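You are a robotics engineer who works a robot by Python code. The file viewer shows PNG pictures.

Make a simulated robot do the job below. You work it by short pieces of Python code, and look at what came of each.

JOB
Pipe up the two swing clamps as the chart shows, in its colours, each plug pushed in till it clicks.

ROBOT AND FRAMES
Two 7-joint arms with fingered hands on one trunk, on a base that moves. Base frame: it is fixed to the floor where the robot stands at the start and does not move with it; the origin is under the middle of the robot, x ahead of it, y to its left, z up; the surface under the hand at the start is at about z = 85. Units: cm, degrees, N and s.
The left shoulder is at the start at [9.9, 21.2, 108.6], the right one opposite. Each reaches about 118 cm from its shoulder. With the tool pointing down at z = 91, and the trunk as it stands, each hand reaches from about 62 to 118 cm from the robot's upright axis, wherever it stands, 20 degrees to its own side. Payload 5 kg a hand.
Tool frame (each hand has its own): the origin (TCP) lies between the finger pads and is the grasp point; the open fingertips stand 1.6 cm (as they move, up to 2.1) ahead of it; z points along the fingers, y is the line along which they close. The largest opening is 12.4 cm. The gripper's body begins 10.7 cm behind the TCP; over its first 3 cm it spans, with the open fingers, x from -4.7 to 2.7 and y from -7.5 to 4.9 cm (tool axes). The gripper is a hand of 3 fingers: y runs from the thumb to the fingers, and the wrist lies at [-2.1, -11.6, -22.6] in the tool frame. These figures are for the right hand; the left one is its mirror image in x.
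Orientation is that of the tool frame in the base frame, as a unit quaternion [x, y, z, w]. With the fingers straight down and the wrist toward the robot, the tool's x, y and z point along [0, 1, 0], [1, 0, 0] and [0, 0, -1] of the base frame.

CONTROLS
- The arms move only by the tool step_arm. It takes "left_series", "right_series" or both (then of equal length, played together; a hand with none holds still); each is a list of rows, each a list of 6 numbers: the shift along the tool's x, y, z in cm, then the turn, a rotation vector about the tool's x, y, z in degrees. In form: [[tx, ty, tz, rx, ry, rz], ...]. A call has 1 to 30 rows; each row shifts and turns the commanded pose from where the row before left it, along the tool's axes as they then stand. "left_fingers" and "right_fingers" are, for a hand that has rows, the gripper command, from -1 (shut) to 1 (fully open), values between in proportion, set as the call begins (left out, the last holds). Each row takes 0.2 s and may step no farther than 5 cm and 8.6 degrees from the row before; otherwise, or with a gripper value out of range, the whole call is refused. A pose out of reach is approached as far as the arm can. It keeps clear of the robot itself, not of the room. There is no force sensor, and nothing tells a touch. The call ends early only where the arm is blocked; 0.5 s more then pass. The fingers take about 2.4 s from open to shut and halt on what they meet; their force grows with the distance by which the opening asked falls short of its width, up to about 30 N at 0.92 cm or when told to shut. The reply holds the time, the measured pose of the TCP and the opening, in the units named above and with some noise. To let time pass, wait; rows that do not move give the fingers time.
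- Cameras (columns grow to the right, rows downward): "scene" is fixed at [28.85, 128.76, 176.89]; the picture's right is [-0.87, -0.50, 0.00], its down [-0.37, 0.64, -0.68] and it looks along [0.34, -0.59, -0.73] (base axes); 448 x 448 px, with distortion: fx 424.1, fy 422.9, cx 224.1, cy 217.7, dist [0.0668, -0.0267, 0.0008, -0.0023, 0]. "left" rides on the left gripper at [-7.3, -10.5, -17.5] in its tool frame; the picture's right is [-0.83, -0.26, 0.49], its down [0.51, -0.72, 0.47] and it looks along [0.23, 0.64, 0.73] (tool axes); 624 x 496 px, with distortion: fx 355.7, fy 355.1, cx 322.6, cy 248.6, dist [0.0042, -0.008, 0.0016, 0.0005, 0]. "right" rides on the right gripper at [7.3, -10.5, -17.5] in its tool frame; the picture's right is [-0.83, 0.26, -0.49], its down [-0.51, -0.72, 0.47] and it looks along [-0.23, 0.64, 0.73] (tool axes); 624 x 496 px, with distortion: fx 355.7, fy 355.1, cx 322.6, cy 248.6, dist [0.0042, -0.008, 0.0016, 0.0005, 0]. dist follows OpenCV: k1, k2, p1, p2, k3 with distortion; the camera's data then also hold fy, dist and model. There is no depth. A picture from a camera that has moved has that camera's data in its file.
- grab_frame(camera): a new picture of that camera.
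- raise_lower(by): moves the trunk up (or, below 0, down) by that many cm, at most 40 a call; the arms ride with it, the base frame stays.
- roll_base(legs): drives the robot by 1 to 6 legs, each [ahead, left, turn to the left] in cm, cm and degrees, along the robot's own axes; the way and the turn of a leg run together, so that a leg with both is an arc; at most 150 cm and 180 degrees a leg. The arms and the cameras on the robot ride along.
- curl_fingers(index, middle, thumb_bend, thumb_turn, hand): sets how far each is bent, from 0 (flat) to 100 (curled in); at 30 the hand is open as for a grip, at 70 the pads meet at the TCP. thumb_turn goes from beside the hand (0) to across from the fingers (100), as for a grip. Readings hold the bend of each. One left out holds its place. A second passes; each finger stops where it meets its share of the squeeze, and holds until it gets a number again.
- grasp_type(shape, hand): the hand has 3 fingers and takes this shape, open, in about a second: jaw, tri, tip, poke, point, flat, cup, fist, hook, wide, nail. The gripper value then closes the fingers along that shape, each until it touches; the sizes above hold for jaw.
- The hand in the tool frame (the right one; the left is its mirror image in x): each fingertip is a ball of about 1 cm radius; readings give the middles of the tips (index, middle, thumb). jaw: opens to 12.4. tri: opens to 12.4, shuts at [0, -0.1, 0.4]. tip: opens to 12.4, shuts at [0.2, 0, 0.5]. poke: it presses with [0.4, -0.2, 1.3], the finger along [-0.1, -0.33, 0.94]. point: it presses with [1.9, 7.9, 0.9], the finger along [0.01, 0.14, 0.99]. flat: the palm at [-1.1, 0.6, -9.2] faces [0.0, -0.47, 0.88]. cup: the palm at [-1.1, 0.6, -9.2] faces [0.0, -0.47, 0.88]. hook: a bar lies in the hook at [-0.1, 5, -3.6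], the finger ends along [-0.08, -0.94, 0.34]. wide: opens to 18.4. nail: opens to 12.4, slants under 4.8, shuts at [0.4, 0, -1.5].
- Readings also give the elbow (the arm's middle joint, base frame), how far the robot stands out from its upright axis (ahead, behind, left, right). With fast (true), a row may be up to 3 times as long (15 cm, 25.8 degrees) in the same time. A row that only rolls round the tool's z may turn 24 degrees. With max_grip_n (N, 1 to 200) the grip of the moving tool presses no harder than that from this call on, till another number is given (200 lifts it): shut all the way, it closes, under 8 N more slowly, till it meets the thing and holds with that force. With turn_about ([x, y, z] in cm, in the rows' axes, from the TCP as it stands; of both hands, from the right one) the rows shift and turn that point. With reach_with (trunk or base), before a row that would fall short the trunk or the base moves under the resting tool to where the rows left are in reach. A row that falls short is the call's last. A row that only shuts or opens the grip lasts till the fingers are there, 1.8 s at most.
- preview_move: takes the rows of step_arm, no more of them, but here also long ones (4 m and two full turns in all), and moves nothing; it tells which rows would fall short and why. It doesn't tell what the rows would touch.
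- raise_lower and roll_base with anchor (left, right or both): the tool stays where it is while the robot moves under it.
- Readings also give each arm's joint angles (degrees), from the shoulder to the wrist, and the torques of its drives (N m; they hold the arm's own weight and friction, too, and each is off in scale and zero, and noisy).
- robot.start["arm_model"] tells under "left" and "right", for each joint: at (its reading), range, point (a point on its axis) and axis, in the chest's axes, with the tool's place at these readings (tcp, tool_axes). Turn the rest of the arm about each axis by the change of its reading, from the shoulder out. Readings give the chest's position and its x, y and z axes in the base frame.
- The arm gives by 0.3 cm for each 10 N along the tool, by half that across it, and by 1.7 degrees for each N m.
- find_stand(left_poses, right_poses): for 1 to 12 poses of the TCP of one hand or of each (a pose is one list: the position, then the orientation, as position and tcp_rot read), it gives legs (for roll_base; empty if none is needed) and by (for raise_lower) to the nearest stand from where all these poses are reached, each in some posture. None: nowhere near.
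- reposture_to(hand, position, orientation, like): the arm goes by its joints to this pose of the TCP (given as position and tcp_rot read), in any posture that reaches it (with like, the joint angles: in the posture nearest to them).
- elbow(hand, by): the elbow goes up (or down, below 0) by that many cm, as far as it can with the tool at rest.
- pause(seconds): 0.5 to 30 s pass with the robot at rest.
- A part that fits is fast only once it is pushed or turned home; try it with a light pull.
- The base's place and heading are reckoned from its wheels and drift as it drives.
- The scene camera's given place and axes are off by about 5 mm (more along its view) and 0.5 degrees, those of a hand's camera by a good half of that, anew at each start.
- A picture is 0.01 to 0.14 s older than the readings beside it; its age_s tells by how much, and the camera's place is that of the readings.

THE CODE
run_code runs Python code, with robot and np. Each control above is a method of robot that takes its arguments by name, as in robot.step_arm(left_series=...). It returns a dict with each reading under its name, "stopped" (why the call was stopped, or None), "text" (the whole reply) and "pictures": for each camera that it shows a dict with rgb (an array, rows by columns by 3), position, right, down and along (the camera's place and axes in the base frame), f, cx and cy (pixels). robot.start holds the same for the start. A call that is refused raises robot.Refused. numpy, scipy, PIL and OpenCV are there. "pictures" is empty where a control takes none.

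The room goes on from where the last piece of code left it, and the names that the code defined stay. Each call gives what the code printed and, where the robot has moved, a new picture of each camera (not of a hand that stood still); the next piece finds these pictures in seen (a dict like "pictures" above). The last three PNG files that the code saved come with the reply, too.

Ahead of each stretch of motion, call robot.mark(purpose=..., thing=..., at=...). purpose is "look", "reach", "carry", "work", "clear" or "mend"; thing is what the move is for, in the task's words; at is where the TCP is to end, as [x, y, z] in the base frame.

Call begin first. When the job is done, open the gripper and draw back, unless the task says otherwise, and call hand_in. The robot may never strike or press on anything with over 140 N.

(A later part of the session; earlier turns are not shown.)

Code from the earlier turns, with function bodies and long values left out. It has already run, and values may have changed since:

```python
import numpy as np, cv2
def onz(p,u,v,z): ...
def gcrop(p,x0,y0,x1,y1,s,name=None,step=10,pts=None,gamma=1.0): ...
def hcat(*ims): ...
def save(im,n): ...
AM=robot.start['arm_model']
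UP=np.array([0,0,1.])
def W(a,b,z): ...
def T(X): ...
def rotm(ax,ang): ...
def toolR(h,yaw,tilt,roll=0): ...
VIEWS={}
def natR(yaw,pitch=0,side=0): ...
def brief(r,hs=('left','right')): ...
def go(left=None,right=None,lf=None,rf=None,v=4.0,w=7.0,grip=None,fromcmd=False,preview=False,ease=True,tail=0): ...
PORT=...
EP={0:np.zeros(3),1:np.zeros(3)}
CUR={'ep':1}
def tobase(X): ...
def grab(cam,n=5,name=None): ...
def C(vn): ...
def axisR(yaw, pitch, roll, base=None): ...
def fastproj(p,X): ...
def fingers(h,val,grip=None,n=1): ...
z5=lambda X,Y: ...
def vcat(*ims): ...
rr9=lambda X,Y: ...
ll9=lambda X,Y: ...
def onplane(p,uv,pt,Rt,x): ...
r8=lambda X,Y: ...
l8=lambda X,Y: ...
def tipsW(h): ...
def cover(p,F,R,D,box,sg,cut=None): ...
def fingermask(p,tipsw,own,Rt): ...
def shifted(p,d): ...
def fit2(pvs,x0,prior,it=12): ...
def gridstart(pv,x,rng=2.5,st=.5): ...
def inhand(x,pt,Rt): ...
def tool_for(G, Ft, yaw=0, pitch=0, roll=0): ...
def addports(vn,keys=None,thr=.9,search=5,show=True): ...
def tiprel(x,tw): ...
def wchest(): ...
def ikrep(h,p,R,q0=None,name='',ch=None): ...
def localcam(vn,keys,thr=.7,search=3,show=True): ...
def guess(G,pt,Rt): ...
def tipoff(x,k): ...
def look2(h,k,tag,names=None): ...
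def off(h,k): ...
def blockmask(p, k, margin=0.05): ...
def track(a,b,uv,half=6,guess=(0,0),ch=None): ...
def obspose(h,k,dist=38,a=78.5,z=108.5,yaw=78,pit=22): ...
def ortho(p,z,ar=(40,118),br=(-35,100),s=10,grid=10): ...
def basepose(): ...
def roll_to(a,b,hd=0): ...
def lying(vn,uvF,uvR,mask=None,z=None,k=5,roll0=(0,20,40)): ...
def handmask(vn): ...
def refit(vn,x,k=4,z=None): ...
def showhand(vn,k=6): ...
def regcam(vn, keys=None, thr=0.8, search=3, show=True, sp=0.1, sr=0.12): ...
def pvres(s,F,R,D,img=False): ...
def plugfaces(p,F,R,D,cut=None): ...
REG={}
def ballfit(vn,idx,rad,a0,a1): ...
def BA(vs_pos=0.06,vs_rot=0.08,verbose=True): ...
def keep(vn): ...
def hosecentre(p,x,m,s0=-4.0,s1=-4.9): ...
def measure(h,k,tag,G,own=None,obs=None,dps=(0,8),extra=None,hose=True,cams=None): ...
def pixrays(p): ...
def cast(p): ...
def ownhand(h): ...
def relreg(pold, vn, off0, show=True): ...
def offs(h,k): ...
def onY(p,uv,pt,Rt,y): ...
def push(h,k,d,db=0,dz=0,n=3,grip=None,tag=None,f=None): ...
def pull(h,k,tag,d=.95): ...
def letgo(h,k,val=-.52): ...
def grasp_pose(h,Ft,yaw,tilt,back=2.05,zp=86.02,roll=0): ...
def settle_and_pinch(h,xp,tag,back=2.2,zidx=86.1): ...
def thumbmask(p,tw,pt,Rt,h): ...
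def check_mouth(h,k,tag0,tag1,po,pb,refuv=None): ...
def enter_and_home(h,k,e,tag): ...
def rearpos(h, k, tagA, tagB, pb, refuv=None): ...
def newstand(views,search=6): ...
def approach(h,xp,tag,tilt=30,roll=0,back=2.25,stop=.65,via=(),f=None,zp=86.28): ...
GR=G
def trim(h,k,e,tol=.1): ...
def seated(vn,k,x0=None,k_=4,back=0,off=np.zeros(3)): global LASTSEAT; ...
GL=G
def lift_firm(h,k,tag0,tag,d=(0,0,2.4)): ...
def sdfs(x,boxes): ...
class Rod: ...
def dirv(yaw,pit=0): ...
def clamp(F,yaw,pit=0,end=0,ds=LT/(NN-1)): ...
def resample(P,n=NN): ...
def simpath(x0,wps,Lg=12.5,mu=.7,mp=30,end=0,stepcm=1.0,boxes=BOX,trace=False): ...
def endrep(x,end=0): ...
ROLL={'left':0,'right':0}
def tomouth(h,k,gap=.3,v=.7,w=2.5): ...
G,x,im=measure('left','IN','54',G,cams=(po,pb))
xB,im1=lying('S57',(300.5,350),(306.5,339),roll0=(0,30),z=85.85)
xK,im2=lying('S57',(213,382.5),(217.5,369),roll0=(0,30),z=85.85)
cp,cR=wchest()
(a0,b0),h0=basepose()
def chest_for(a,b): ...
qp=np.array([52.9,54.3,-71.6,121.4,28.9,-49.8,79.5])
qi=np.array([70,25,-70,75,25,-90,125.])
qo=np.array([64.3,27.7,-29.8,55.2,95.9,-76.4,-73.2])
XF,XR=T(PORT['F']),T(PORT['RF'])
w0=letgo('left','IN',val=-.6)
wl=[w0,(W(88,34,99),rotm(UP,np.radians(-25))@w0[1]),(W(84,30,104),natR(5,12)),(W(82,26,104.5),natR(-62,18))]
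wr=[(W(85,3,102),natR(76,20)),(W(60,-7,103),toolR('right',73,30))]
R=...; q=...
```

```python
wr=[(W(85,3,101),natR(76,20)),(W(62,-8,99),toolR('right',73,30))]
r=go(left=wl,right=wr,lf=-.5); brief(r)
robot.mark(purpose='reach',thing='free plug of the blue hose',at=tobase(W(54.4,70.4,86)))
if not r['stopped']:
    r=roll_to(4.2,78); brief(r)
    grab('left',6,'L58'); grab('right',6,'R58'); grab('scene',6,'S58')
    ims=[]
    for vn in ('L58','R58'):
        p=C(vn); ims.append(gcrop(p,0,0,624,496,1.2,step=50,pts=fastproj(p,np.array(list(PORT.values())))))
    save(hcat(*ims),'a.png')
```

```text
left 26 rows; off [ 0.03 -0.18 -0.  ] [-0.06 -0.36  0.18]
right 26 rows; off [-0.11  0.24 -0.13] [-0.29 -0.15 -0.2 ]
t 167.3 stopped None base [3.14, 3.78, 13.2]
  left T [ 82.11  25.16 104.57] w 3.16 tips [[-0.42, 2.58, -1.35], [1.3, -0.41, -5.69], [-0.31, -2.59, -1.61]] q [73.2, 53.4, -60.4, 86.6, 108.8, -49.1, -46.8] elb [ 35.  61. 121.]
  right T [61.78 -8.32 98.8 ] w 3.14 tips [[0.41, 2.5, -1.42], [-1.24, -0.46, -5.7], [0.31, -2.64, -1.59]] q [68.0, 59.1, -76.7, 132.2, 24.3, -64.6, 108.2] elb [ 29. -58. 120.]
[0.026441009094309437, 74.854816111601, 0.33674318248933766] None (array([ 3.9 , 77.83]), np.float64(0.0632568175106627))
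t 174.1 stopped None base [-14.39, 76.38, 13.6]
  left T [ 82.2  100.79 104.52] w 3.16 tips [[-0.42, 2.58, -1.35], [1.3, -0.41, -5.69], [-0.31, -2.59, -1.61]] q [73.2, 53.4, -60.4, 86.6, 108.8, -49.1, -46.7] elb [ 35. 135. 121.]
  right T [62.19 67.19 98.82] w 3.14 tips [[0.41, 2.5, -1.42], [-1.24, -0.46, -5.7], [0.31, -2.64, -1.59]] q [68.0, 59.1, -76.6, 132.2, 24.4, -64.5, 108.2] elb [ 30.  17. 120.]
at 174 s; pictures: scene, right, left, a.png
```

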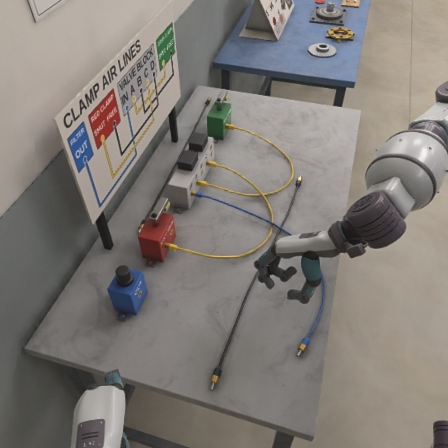

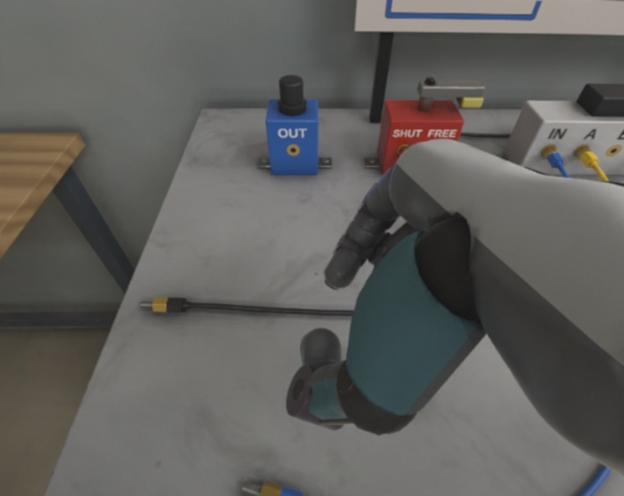

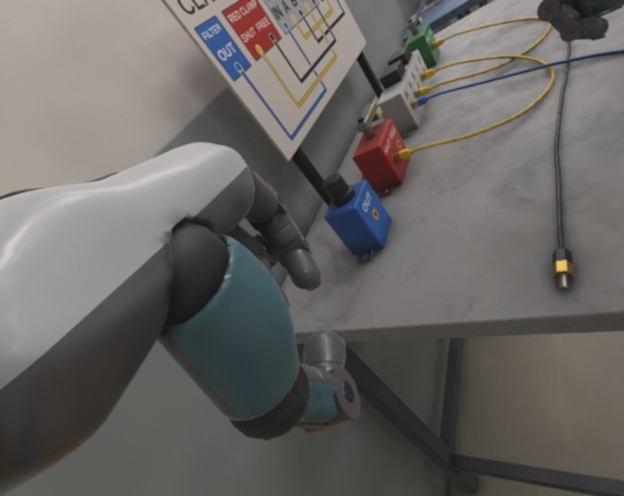

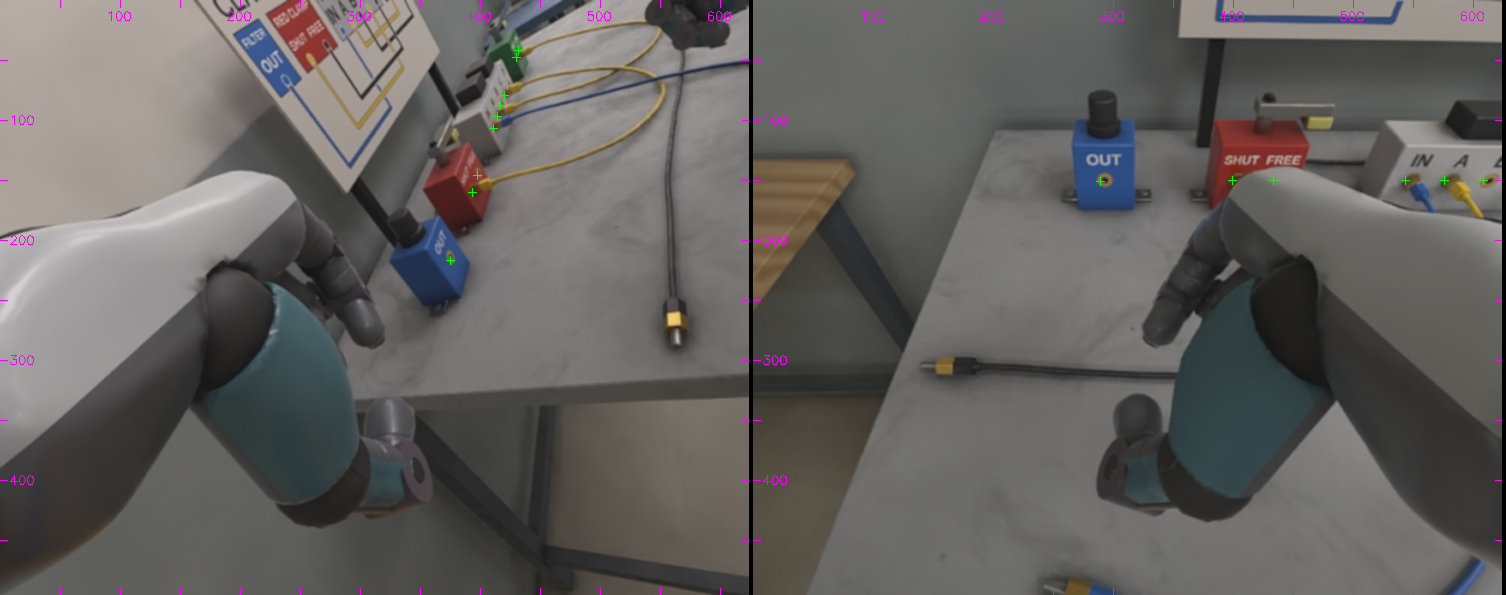

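```python
newstand([('R58',['F','B']),('L58',['F'])],search=6); print(EP[CUR['ep']],basepose(),{k:T(PORT[k]) for k in ('F','RF','B','D','GF')})
xB,im1=lying('S58',(300.5,350),(306.5,339),roll0=(0,30),z=85.85); xK,im2=lying('S58',(213,382.5),(217.5,369),roll0=(0,30),z=85.85)
xK2,im3=lying('R58',(153,305),(185,305),roll0=(0,30),z=85.85); xK3,im4=lying('L58',(564,276),(562,250),roll0=(0,30),z=85.85)
p=C('R58'); ax=axisR(xB[3],0,0)[:,0]
save(vcat(hcat(im1,im2),im3,im4,gcrop(p,230,470,320,496,8,pts=fastproj(p,np.array([W(*xB[:3])+s*ax for s in (1.52,0,-1.38)])))),'a.png')
```

```text
R58 ports [('F', np.float64(0.99)), ('B', np.float64(0.98))] shift [ 4.39 -0.21] left 0.01 [-0.    0.27 -0.14 -0.07  0.03  0.37]
L58 ports [('F', np.float64(0.98))] shift [ 0.37 -2.58] left 0.01 [ 0.05  0.2  -0.17  0.11  0.04  0.08]
cost 46.4 244 [-0.05  0.16 -0.09  0.06 -0.12  0.67] [ 0.17  0.14 -0.08 -0.12  0.01  0.11] ep [-0.16  0.71  0.34] A [94.42 29.91 89.45] RS [94.45 55.53 89.47] GF [94.42 -5.28 89.45]
[-0.16  0.71  0.34] (array([ 3.89, 77.88]), np.float64(0.2004426896649214)) {'F': array([94.48, 71.14, 89.48]), 'RF': array([94.46, 50.72, 89.47]), 'B': array([94.42, 25.12, 89.46]), 'D': array([94.41, 15.53, 89.46]), 'GF': array([94.42, -5.28, 89.45])}
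S58 lying [55.05 72.52 85.85 72.18  0.   -3.8 ] rms 5.8
S58 lying [71.61 85.   85.85 87.12  0.   -5.54] rms 5.5
R58 lying [71.55 84.88 85.85 87.58  0.    2.14] rms 2.5
L58 lying [71.78 85.15 85.85 86.82  0.   -1.53] rms 4.3
at 174 s; pictures: a.png
```

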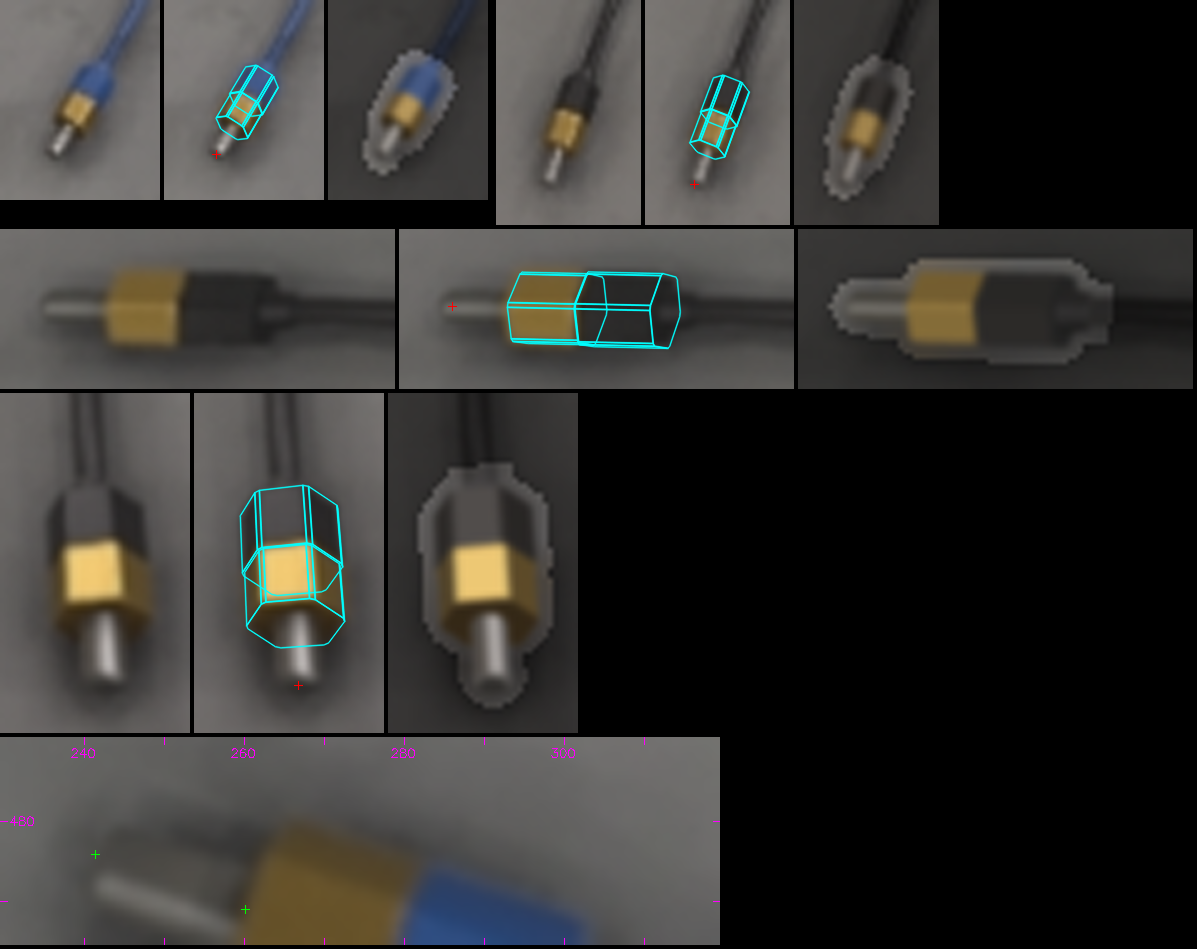

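```python
xp=xB.copy(); xp[5]=0
robot.mark(purpose='reach',thing='free plug of the blue hose',at=tobase(grasp_pose('right',xp[:2],xp[3],30,back=2.25,zp=86.28)[0]))
xp,im=approach('right',xp,'59',tilt=30,roll=0,stop=.9); save(im,'a.png'); print(T(tipsW('right')))
```

```text
right 11 rows; off [-0.02 -0.17 -0.29] [0.13 0.15 0.18]
t 176.5 stopped None base [-14.38, 76.36, 13.6]
  right T [54.73 70.01 85.31] w 3.14 tips [[0.41, 2.5, -1.42], [-1.24, -0.46, -5.7], [0.31, -2.64, -1.59]] q [53.1, 54.8, -82.2, 130.0, 1.8, -63.7, 117.9] elb [ 27.  19. 112.]
R59 plug [54.91 72.25 85.85 72.52  0.   -5.16] rms 3.1 tips [-2.09 -2.69  0.97 -2.24  2.45  1.08]
[[56.84 69.46 86.82]
 [51.89 70.85 86.93]]
at 177 s; pictures: scene, right, a.png
```

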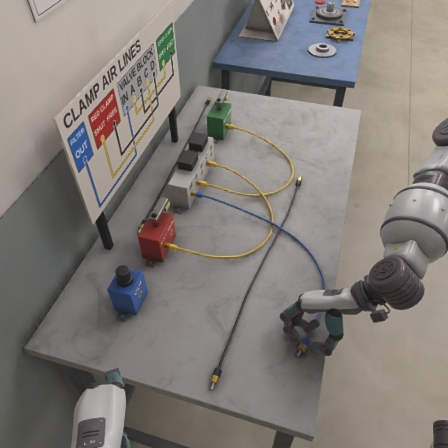

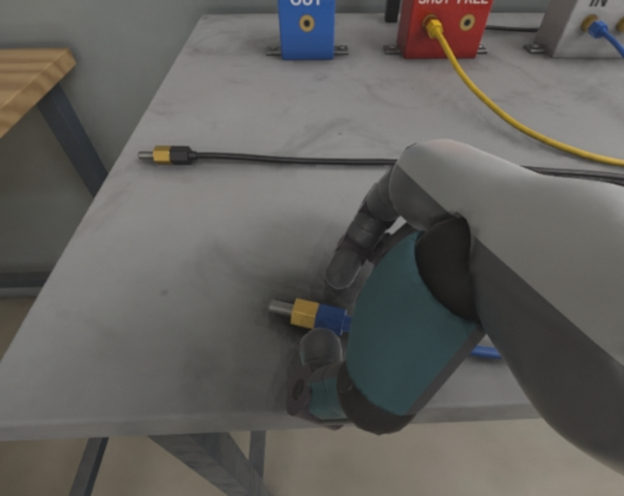

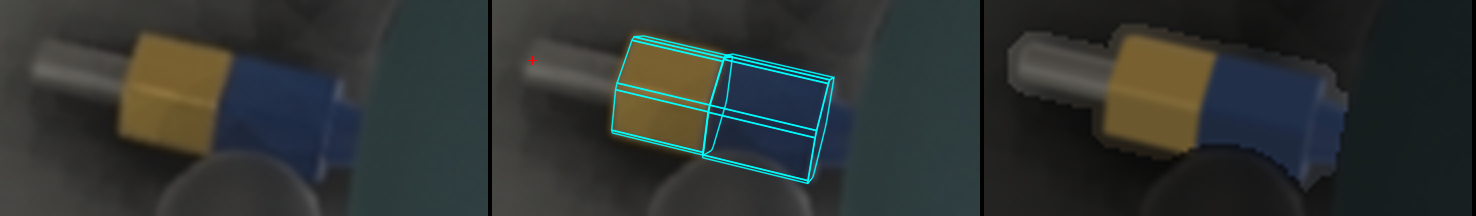

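```python
po=regcam('R59',['F','RF'],thr=.7,search=5)
xk,im=lying('R59',(153,155),(190,155),roll0=(0,30),z=85.85); print(T(po['position']-C('R59')['position']))
```

```text
R59 ports [('F', np.float64(0.99)), ('RF', np.float64(0.98))] shift [1.88 1.33] left 0.02 [-0.01  0.11  0.06  0.03 -0.08  0.15]
R59 lying [71.36 84.6  85.85 86.77  0.    1.18] rms 3.7
[0.01 0.11 0.06]
at 177 s; pictures: none, as the robot has not moved
```

```python
xq,im=settle_and_pinch('right',xp,'60',back=2.25,zidx=86.0); save(im,'a.png')
```

```text
move [-0.21 -0.03 -0.82]
t 177.4 None moved [-0.09  0.02 -0.67] turn [ 0.02  0.   -0.16] now [54.48 70.57 84.72] w 3.12 tips [0.41, 2.5, -1.42] [0.31, -2.64, -1.59]
[[56.75 69.47 86.15]
 [51.81 70.88 86.26]] [18.96, 6.86, 17.64, 6.24, -1.14, 0.97, 0.25]
R60a plug [54.99 72.29 85.85 72.08  0.   -5.51] rms 3.2 tips [-2.14 -2.54  0.3  -2.33  2.59  0.41]
t 178.2 stopped None base [-14.38, 76.36, 13.6]
  right T [54.7  69.98 84.67] w 1.86 tips [[0.51, 1.66, -1.39], [-1.24, -0.46, -5.7], [0.26, -2.08, -1.46]] q [53.5, 54.8, -83.3, 129.6, 1.0, -63.3, 118.8] elb [ 27.  20. 112.]
R60 plug [54.81 72.37 85.85 73.79  0.   -5.13] rms 3.7 tips [-2.12 -1.83  0.31 -2.27  1.92  0.26]
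tip distance 3.75
at 178 s; pictures: scene, right, a.png
```

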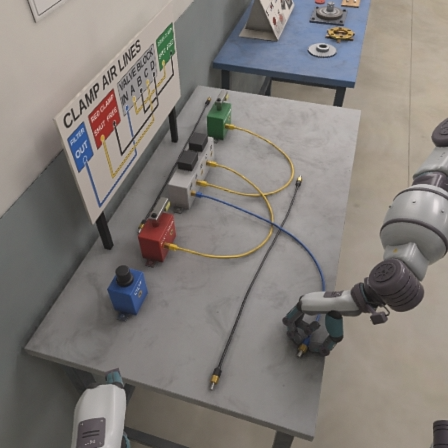

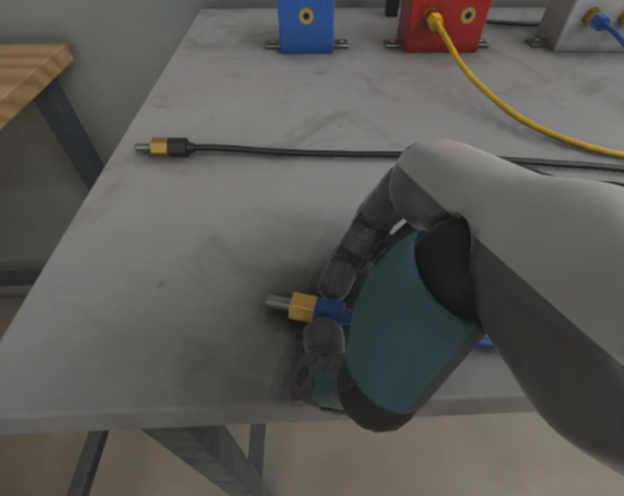

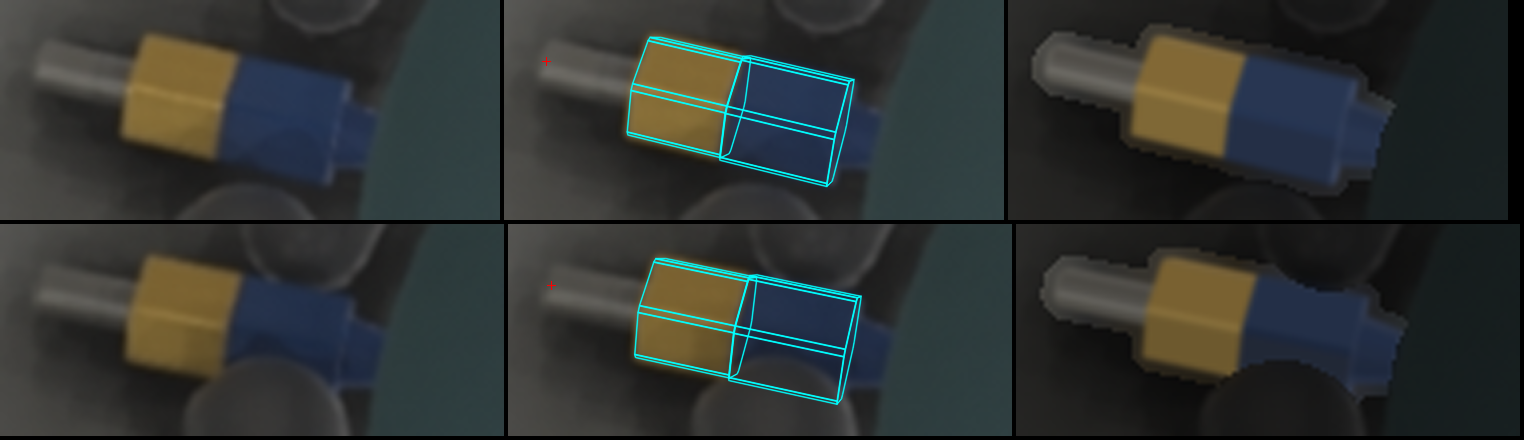

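```python
r=fingers('right',-1,grip=8,n=2); grab('right',6,'R60b'); xq,im=refit('R60b',xq); tp=np.array(r['right_fingertips']); print('tip distance %.2f'%np.linalg.norm(tp[0]-tp[2]),r['right_joint torques']); save(vcat(im,hcat(showhand('R60'),showhand('R60b'))),'a.png')
for v in VIEWS:
    if v[0]=='R' and 'r' in VIEWS[v] and VIEWS[v]['r'].get('right_gripper_width',9)<2.5: tp=np.array(VIEWS[v]['r']['right_fingertips']); print(v,VIEWS[v]['r']['right_gripper_width'],tp[0],tp[2])
```

```text
t 179.3 stopped None base [-14.39, 76.35, 13.6]
  right T [54.68 69.96 84.67] w 0.98 tips [[0.51, 1.25, -1.37], [-1.22, -0.51, -6.44], [0.32, -1.88, -1.69]] q [53.5, 54.8, -83.3, 129.6, 0.9, -63.3, 118.8] elb [ 27.  20. 112.]
R60b plug [54.66 72.39 85.85 76.52  0.   -5.41] rms 4.1 tips [-2.18 -1.45  0.28 -2.27  1.69  0.47]
tip distance 3.15 [18.61, 8.67, 17.81, 8.33, -1.02, 0.95, 0.29]
R26 0.92 [ 0.58  1.3  -1.34] [ 0.35 -1.87 -1.67]
R27 0.68 [ 0.59  1.15 -1.38] [ 0.36 -1.77 -1.51]
R28 0.56 [ 0.6   1.08 -1.42] [ 0.28 -1.69 -1.64]
R29 0.53 [ 0.6   1.08 -1.42] [ 0.28 -1.69 -1.64]
R30 0.49 [ 0.6   1.08 -1.42] [ 0.28 -1.69 -1.64]
R31 0.37 [ 0.54  1.19 -1.25] [-0.08 -1.65 -1.59]
R32 0.33 [ 0.54  1.11 -1.24] [ 0.09 -1.64 -1.6 ]
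R36 0.8 [ 0.64  1.08 -1.59] [ 0.3  -1.8  -1.69]
R37 0.62 [ 0.65  1.13 -1.41] [ 0.26 -1.77 -1.61]
R38 0.52 [ 0.65  1.13 -1.41] [ 0.28 -1.72 -1.55]
R39 0.52 [ 0.65  1.13 -1.41] [ 0.28 -1.72 -1.55]
R40a 0.51 [ 0.65  1.13 -1.41] [ 0.28 -1.69 -1.65]
R40 0.34 [ 0.61  1.1  -1.27] [-0.06 -1.61 -1.59]
R41 0.31 [ 0.61  1.1  -1.27] [-0.11 -1.67 -1.55]
R42 0.31 [ 0.61  1.1  -1.27] [ 0.   -1.69 -1.53]
R60 1.86 [ 0.51  1.66 -1.39] [ 0.26 -2.08 -1.46]
R60b 0.98 [ 0.51  1.25 -1.37] [ 0.32 -1.88 -1.69]
at 179 s; pictures: scene, right, a.png
```

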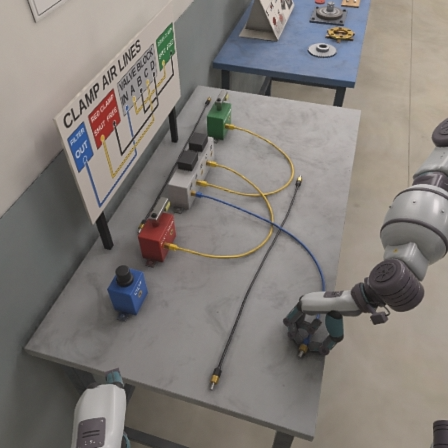

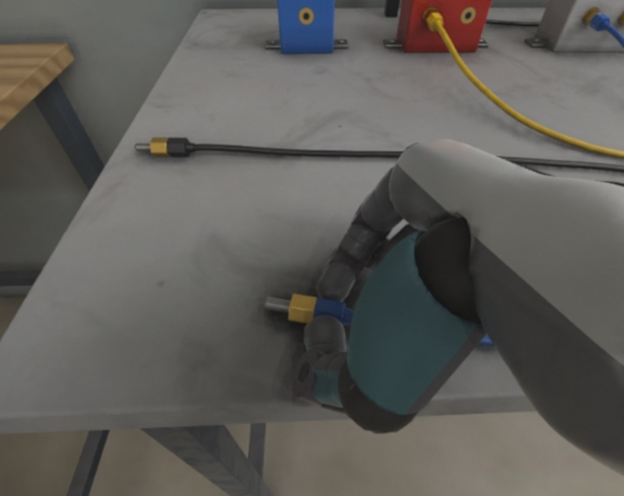

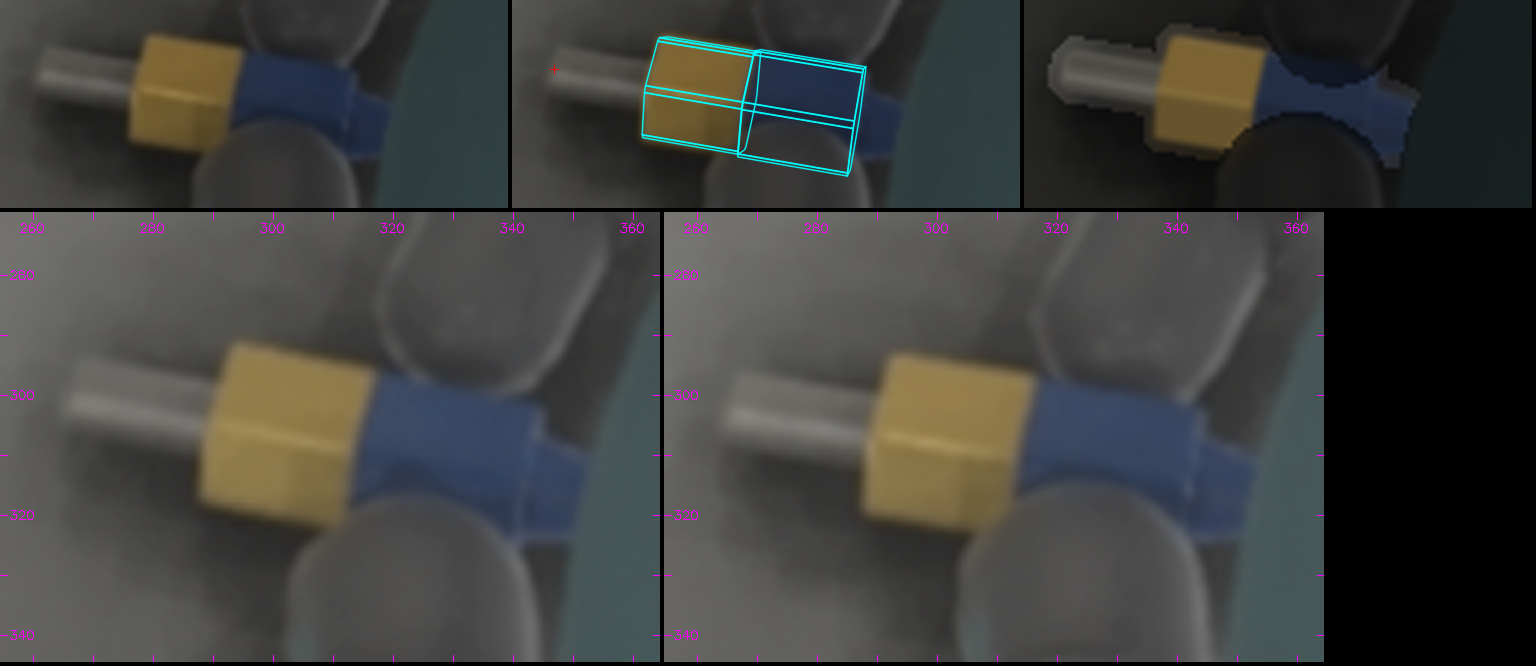

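```python
im=lift_firm('right','F','60b','61'); save(hcat(im,showhand('R37')),'a.png')
```

```text
t 180.3 None moved [-0.1  -0.    2.41] turn [-0.04  0.04 -0.01] now [54.34 70.55 87.11] w 0.68 tips [0.56, 1.11, -1.41] [0.23, -1.89, -1.55]
t 180.8 stopped None base [-14.38, 76.36, 13.6]
  right T [54.57 70.1  87.  ] w 0.64 tips [[0.56, 1.11, -1.41], [-1.16, -0.3, -6.9], [0.29, -1.76, -1.55]] q [54.5, 55.4, -82.0, 132.0, 3.3, -65.2, 117.6] elb [ 27.  19. 112.]
at 181 s; pictures: scene, right, a.png
```

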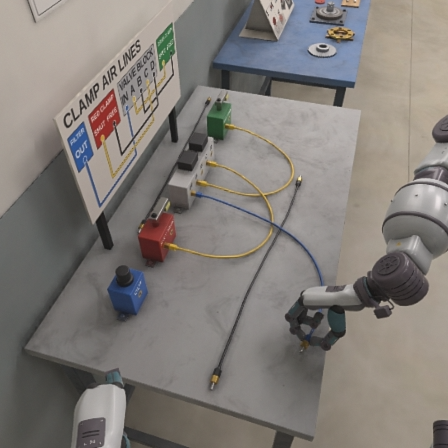

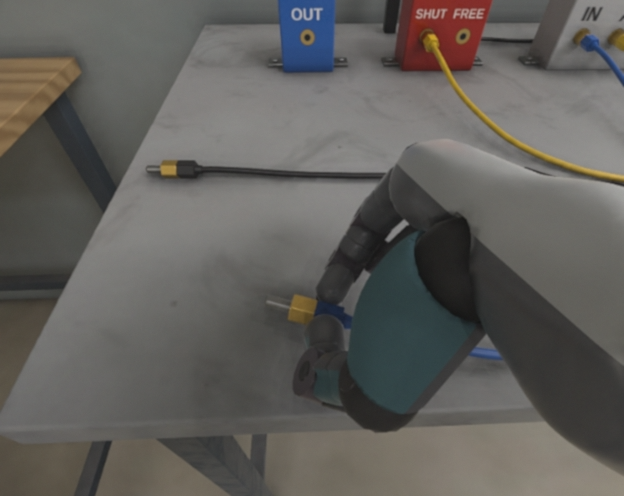

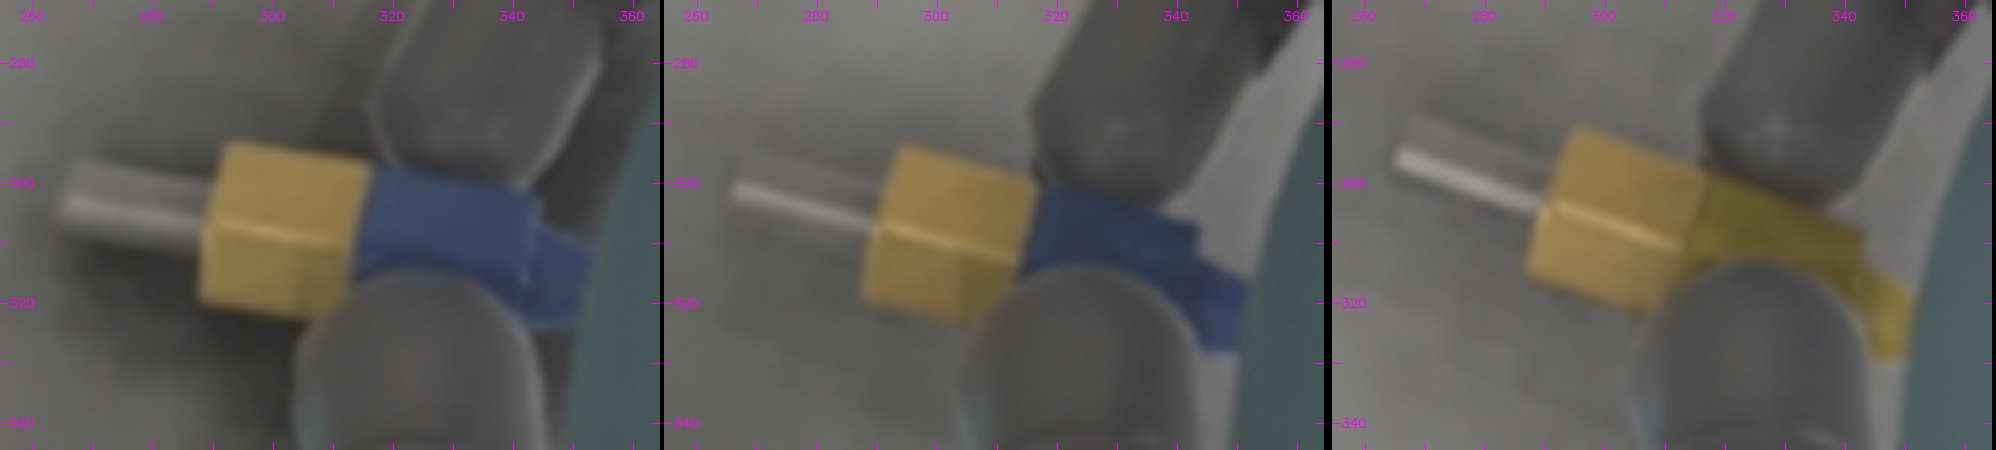

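```python
GL=G.copy() if False else GL
G=GR; X=T(PORT['F'])
wr=[tool_for(G,(57,72.5,94),68,10),tool_for(G,(68,72,98),38,0),tool_for(G,(80,71.3,95),10,0),tool_for(G,(86.5,71.15,90.6),1,0),tool_for(G,(X[0]-4.5,X[1],X[2]),0,0)]
wl=[obspose('left','F',dist=41,a=80,yaw=76)]
q=None
for p,R in wr: q=ikrep('right',p,R,q)
rr=go(left=wl,right=wr,v=3.5,preview=True)
if 'every row is in reach' in rr['text']:
    robot.mark(purpose='carry',thing='blue plug to OUT of the filter',at=tobase(wr[-1][0]))
    r=go(left=wl,right=wr,v=3.5,tail=3); brief(r)
    im=look2('right','F','62'); save(im,'a.png')
```

```text
[ 41.  46. -57. 135.  11. -84.  99.] err 0.0 marg 9 elbow [ 25.  24. 105.] wrist [ 42.  65. 113.]
 [  89.   36.  -96.  120.   39. -103.  140.] err 0.0 marg 12 elbow [ 46.  32. 125.] wrist [ 53.  75. 119.]
 [  95.   23. -102.   93.   54. -103.  157.] err 0.0 marg 12 elbow [ 52.  42. 128.] wrist [ 69.  81. 116.]
 [  90.   16.  -98.   74.   51. -102.  155.] err 0.0 marg 13 elbow [ 52.  47. 123.] wrist [ 77.  82. 111.]
 [  87.   13.  -93.   65.   46. -101.  149.] err 0.0 marg 14 elbow [ 52.  50. 121.] wrist [ 80.  82. 110.]
16 rows every row is in reach
left fingertips at the last pose, as now bent (base frame): [[66.1, 114.3, 98.4], [65.6, 119.0, 101.3], [63.9, 118.7, 96.6]]
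right fingertips at the last pose, as now bent (base frame): [[69.4, 88.0, 90.2], [66.1, 88.7, 95.1], [68.4, 90.8, 90.3]]
left 19 rows; off [-0.13  0.02  0.02] [-0.02 -0.07  0.1 ]
right 19 rows; off [ 0.07  0.08 -0.06] [-0.11 -0.12  0.07]
t 184.7 stopped None base [-14.39, 76.35, 13.6]
  left T [91.22 97.17 96.1 ] w 3.16 tips [[-0.42, 2.58, -1.35], [1.3, -0.41, -5.69], [-0.31, -2.59, -1.61]] q [74.8, 32.3, -55.9, 49.7, 118.0, -67.4, -79.2] elb [ 45. 122. 117.]
  right T [88.16 70.13 88.63] w 0.54 tips [[0.56, 1.11, -1.41], [-1.14, -0.17, -7.03], [0.27, -1.68, -1.56]] q [77.9, 11.9, -77.3, 64.1, 30.9, -106.1, 142.0] elb [ 50.  50. 115.]
at 185 s; pictures: scene, right, left, a.png
```

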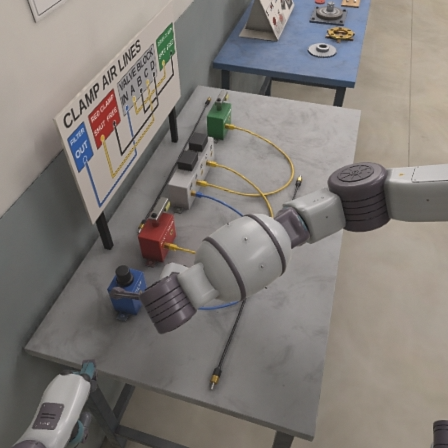

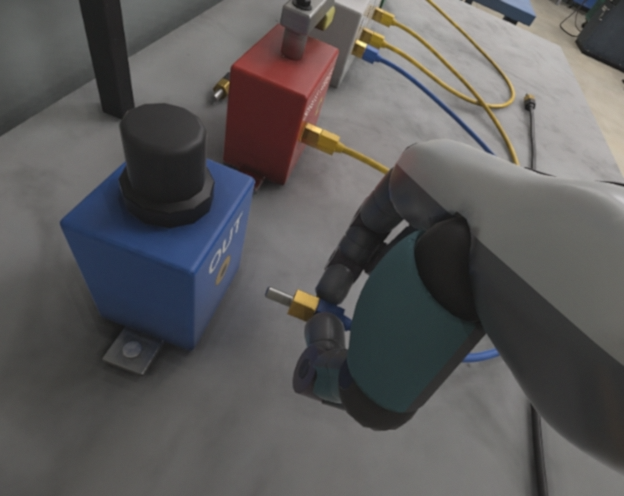

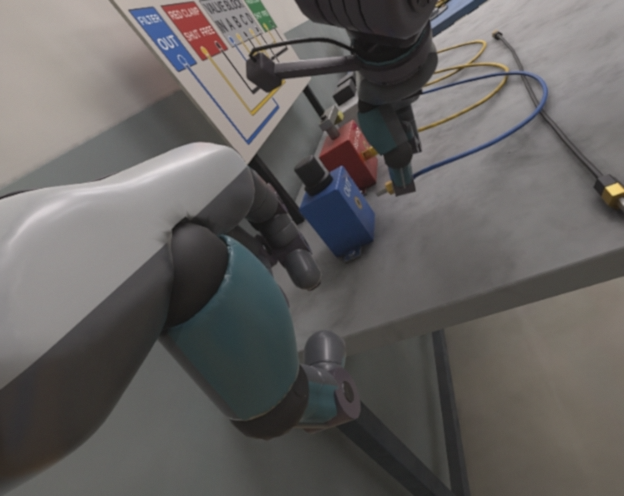

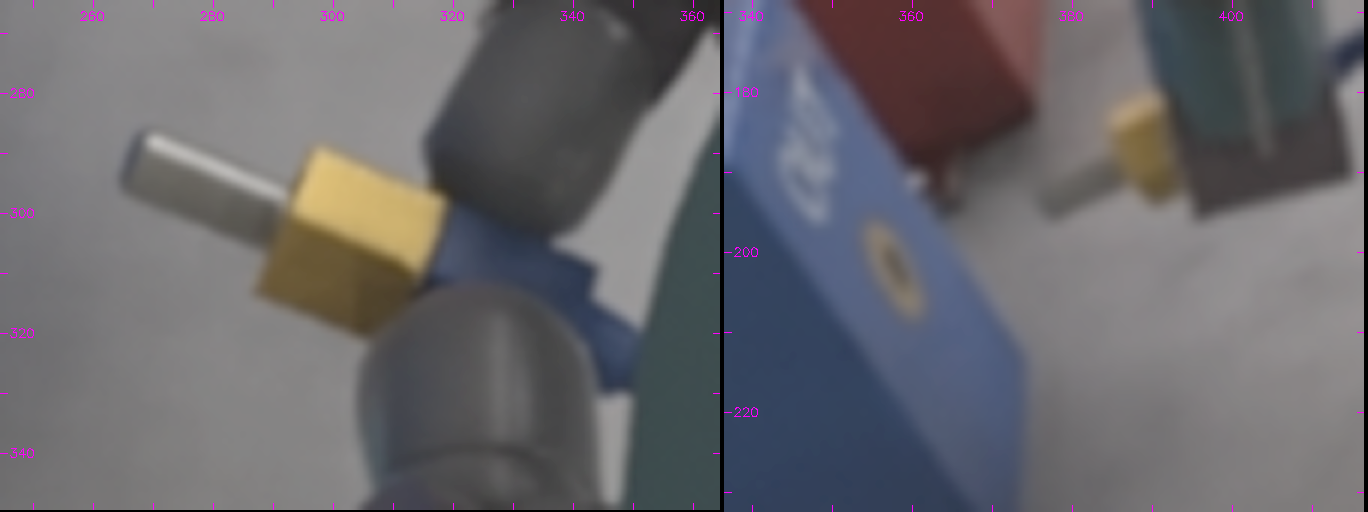

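```python
po=regcam('R62',['F'],thr=.7,search=5); pb=regcam('L62',['F'],thr=.7,search=4)
G,x,im=measure('right','F','62',G,cams=(po,pb)); save(im,'a.png'); print(G,REG,offs('right','F'))
```

```text
R62 ports [('F', np.float64(0.84))] shift [ 3.72 -2.1 ] left 0.10 [ 0.07  0.2  -0.03  0.05 -0.02  0.03]
L62 ports [('F', np.float64(0.89))] shift [ 0.39 -1.99] left 0.14 [ 0.05  0.07 -0.08  0.12  0.01  0.1 ]
   [90.14 71.35 89.38 -0.44  0.1   5.55] obs rms 3.5 du 0.01 hose 0.04 TIP OFF [-2.82  0.21 -0.09] tips [-1.95 -1.28  0.79 -2.3   1.51  0.86]
   [90.13 71.35 89.37 -0.55 -0.12  6.89] obs rms 3.0 du -0.03 hose 0.04 TIP OFF [-2.83  0.2  -0.11] tips [-1.95 -1.28  0.8  -2.3   1.51  0.87]
{'f': array([ 2.27, -0.15, -0.16]), 'R': array([[ 0.97,  0.04,  0.24],
       [ 0.01, -0.99,  0.12],
       [ 0.24, -0.12, -0.96]])} {'right': array([ 0.08,  0.22, -0.04]), 'left': array([-0.06,  0.09, -0.09])} [-2.83  0.2  -0.12]
at 185 s; pictures: a.png
```

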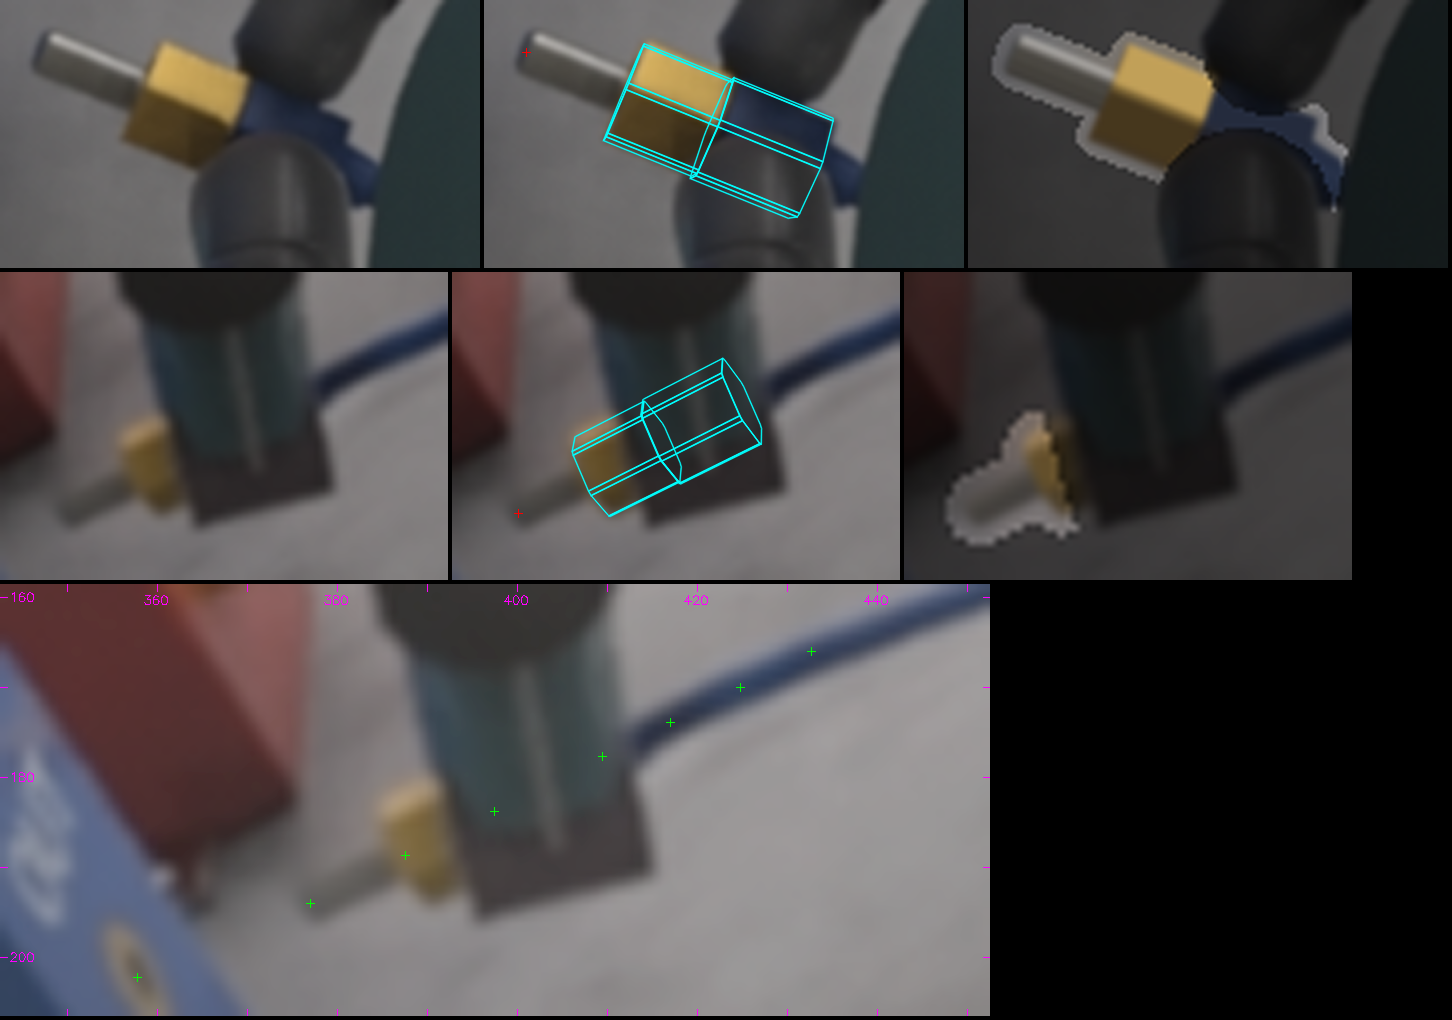

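```python
r=tomouth('right','F',v=.8); im0=look2('right','F','63')
e,im=check_mouth('right','F','62','63',po,pb,refuv=(346,187)); print(e); save(im,'a.png')
```

```text
right 9 rows; off [-0.2  -0.09  0.05] [ 0.   -0.05 -0.2 ]
predicted tip off [-0.5  -0.11  0.05] [78.8, 10.1, -77.0, 59.0, 30.3, -103.2, 139.4] [44.87, -4.89, 19.7, 3.92, -1.38, 0.08, 0.39]
read pose: tip off [-0.5  -0.1   0.06] angles [-0.17  0.08] | side view px [-0.92  0.7 ] ref [0.32 0.05] -> extra dz -0.03 (or db 0.06)
[-0.5  -0.1   0.03]
at 187 s; pictures: scene, right, a.png
```

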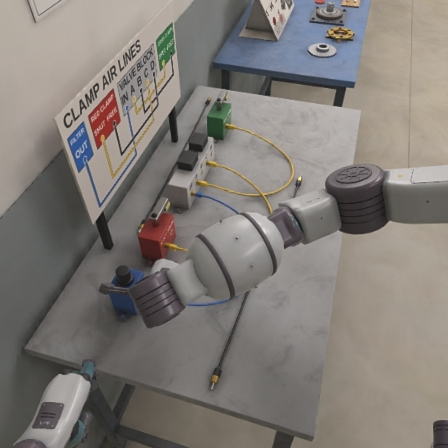

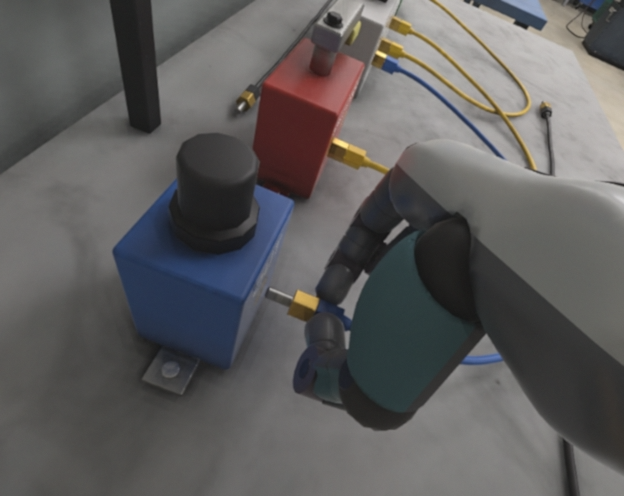

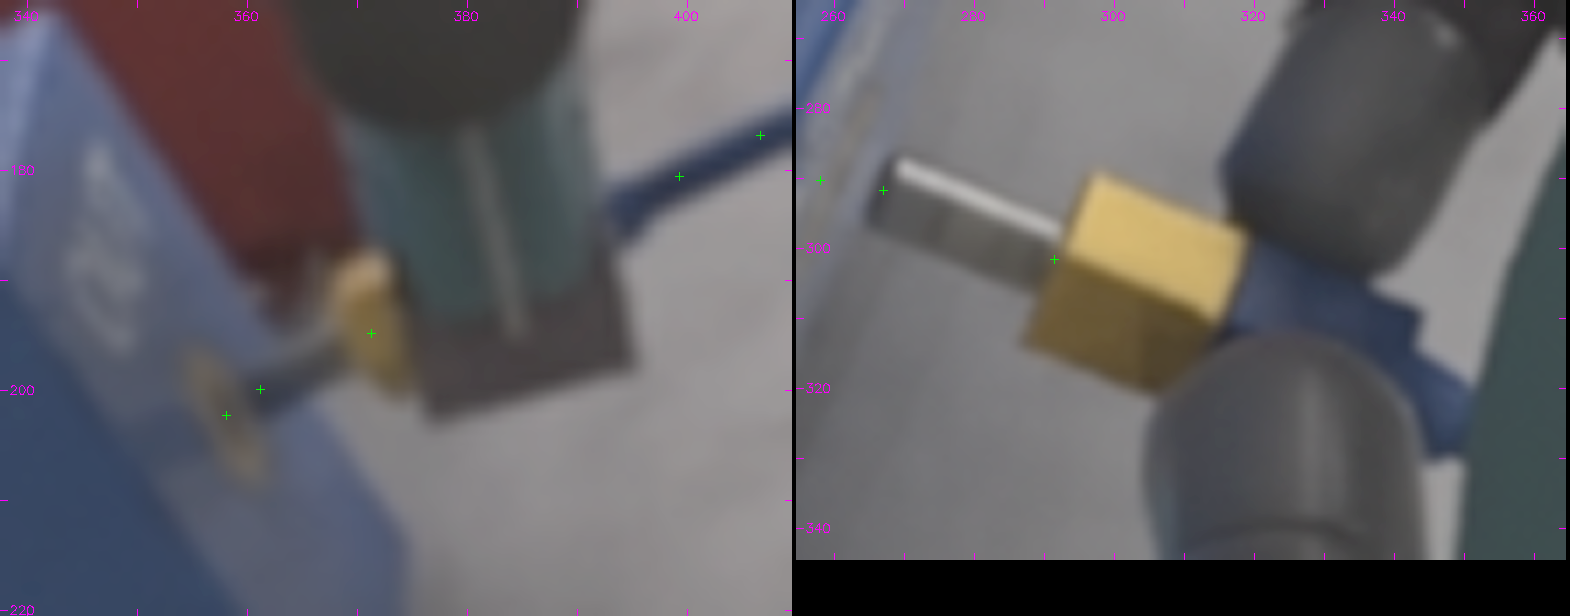

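```python
im=enter_and_home('right','F',e*[.9,.9,.7],'64'); save(im,'a.png')
```

```text
t 188.1 None moved [ 1.13  0.01 -0.09] turn [ 0.01 -0.31 -0.11] now [91.3  70.69 88.77] w 0.51 tips [0.56, 1.11, -1.41] [0.2, -1.73, -1.57]
  by hand pose [ 0.62 -0.11 -0.01] torques [47.8, -6.16, 19.71, 3.45, -2.19, 0.89, 0.65]
   R64a F - port [-1.02 -0.03  0.01] angles [0.2  0.34 7.33] rms 5.7 tips [-1.84 -1.33  0.77 -2.23  1.51  0.83]
depth 0.50 slip 0.12 wrist torque change 0.81
t 190.2 None moved [ 1.24  0.03 -0.04] turn [-0.09  0.04 -0.14] now [92.54 70.72 88.73] w 0.35 tips [0.59, 1.29, -1.34] [0.09, -1.61, -1.6]
  by hand pose [ 1.86 -0.08 -0.06] torques [56.51, -5.93, 21.18, 2.39, -4.89, 4.16, 1.01]
   R64 F - port [ 0.01 -0.1  -0.05] angles [-0.58 -0.05  6.43] rms 8.8 tips [-1.57 -1.42  0.71 -2.16  1.47  0.83]
at 190 s; pictures: scene, right, a.png
```

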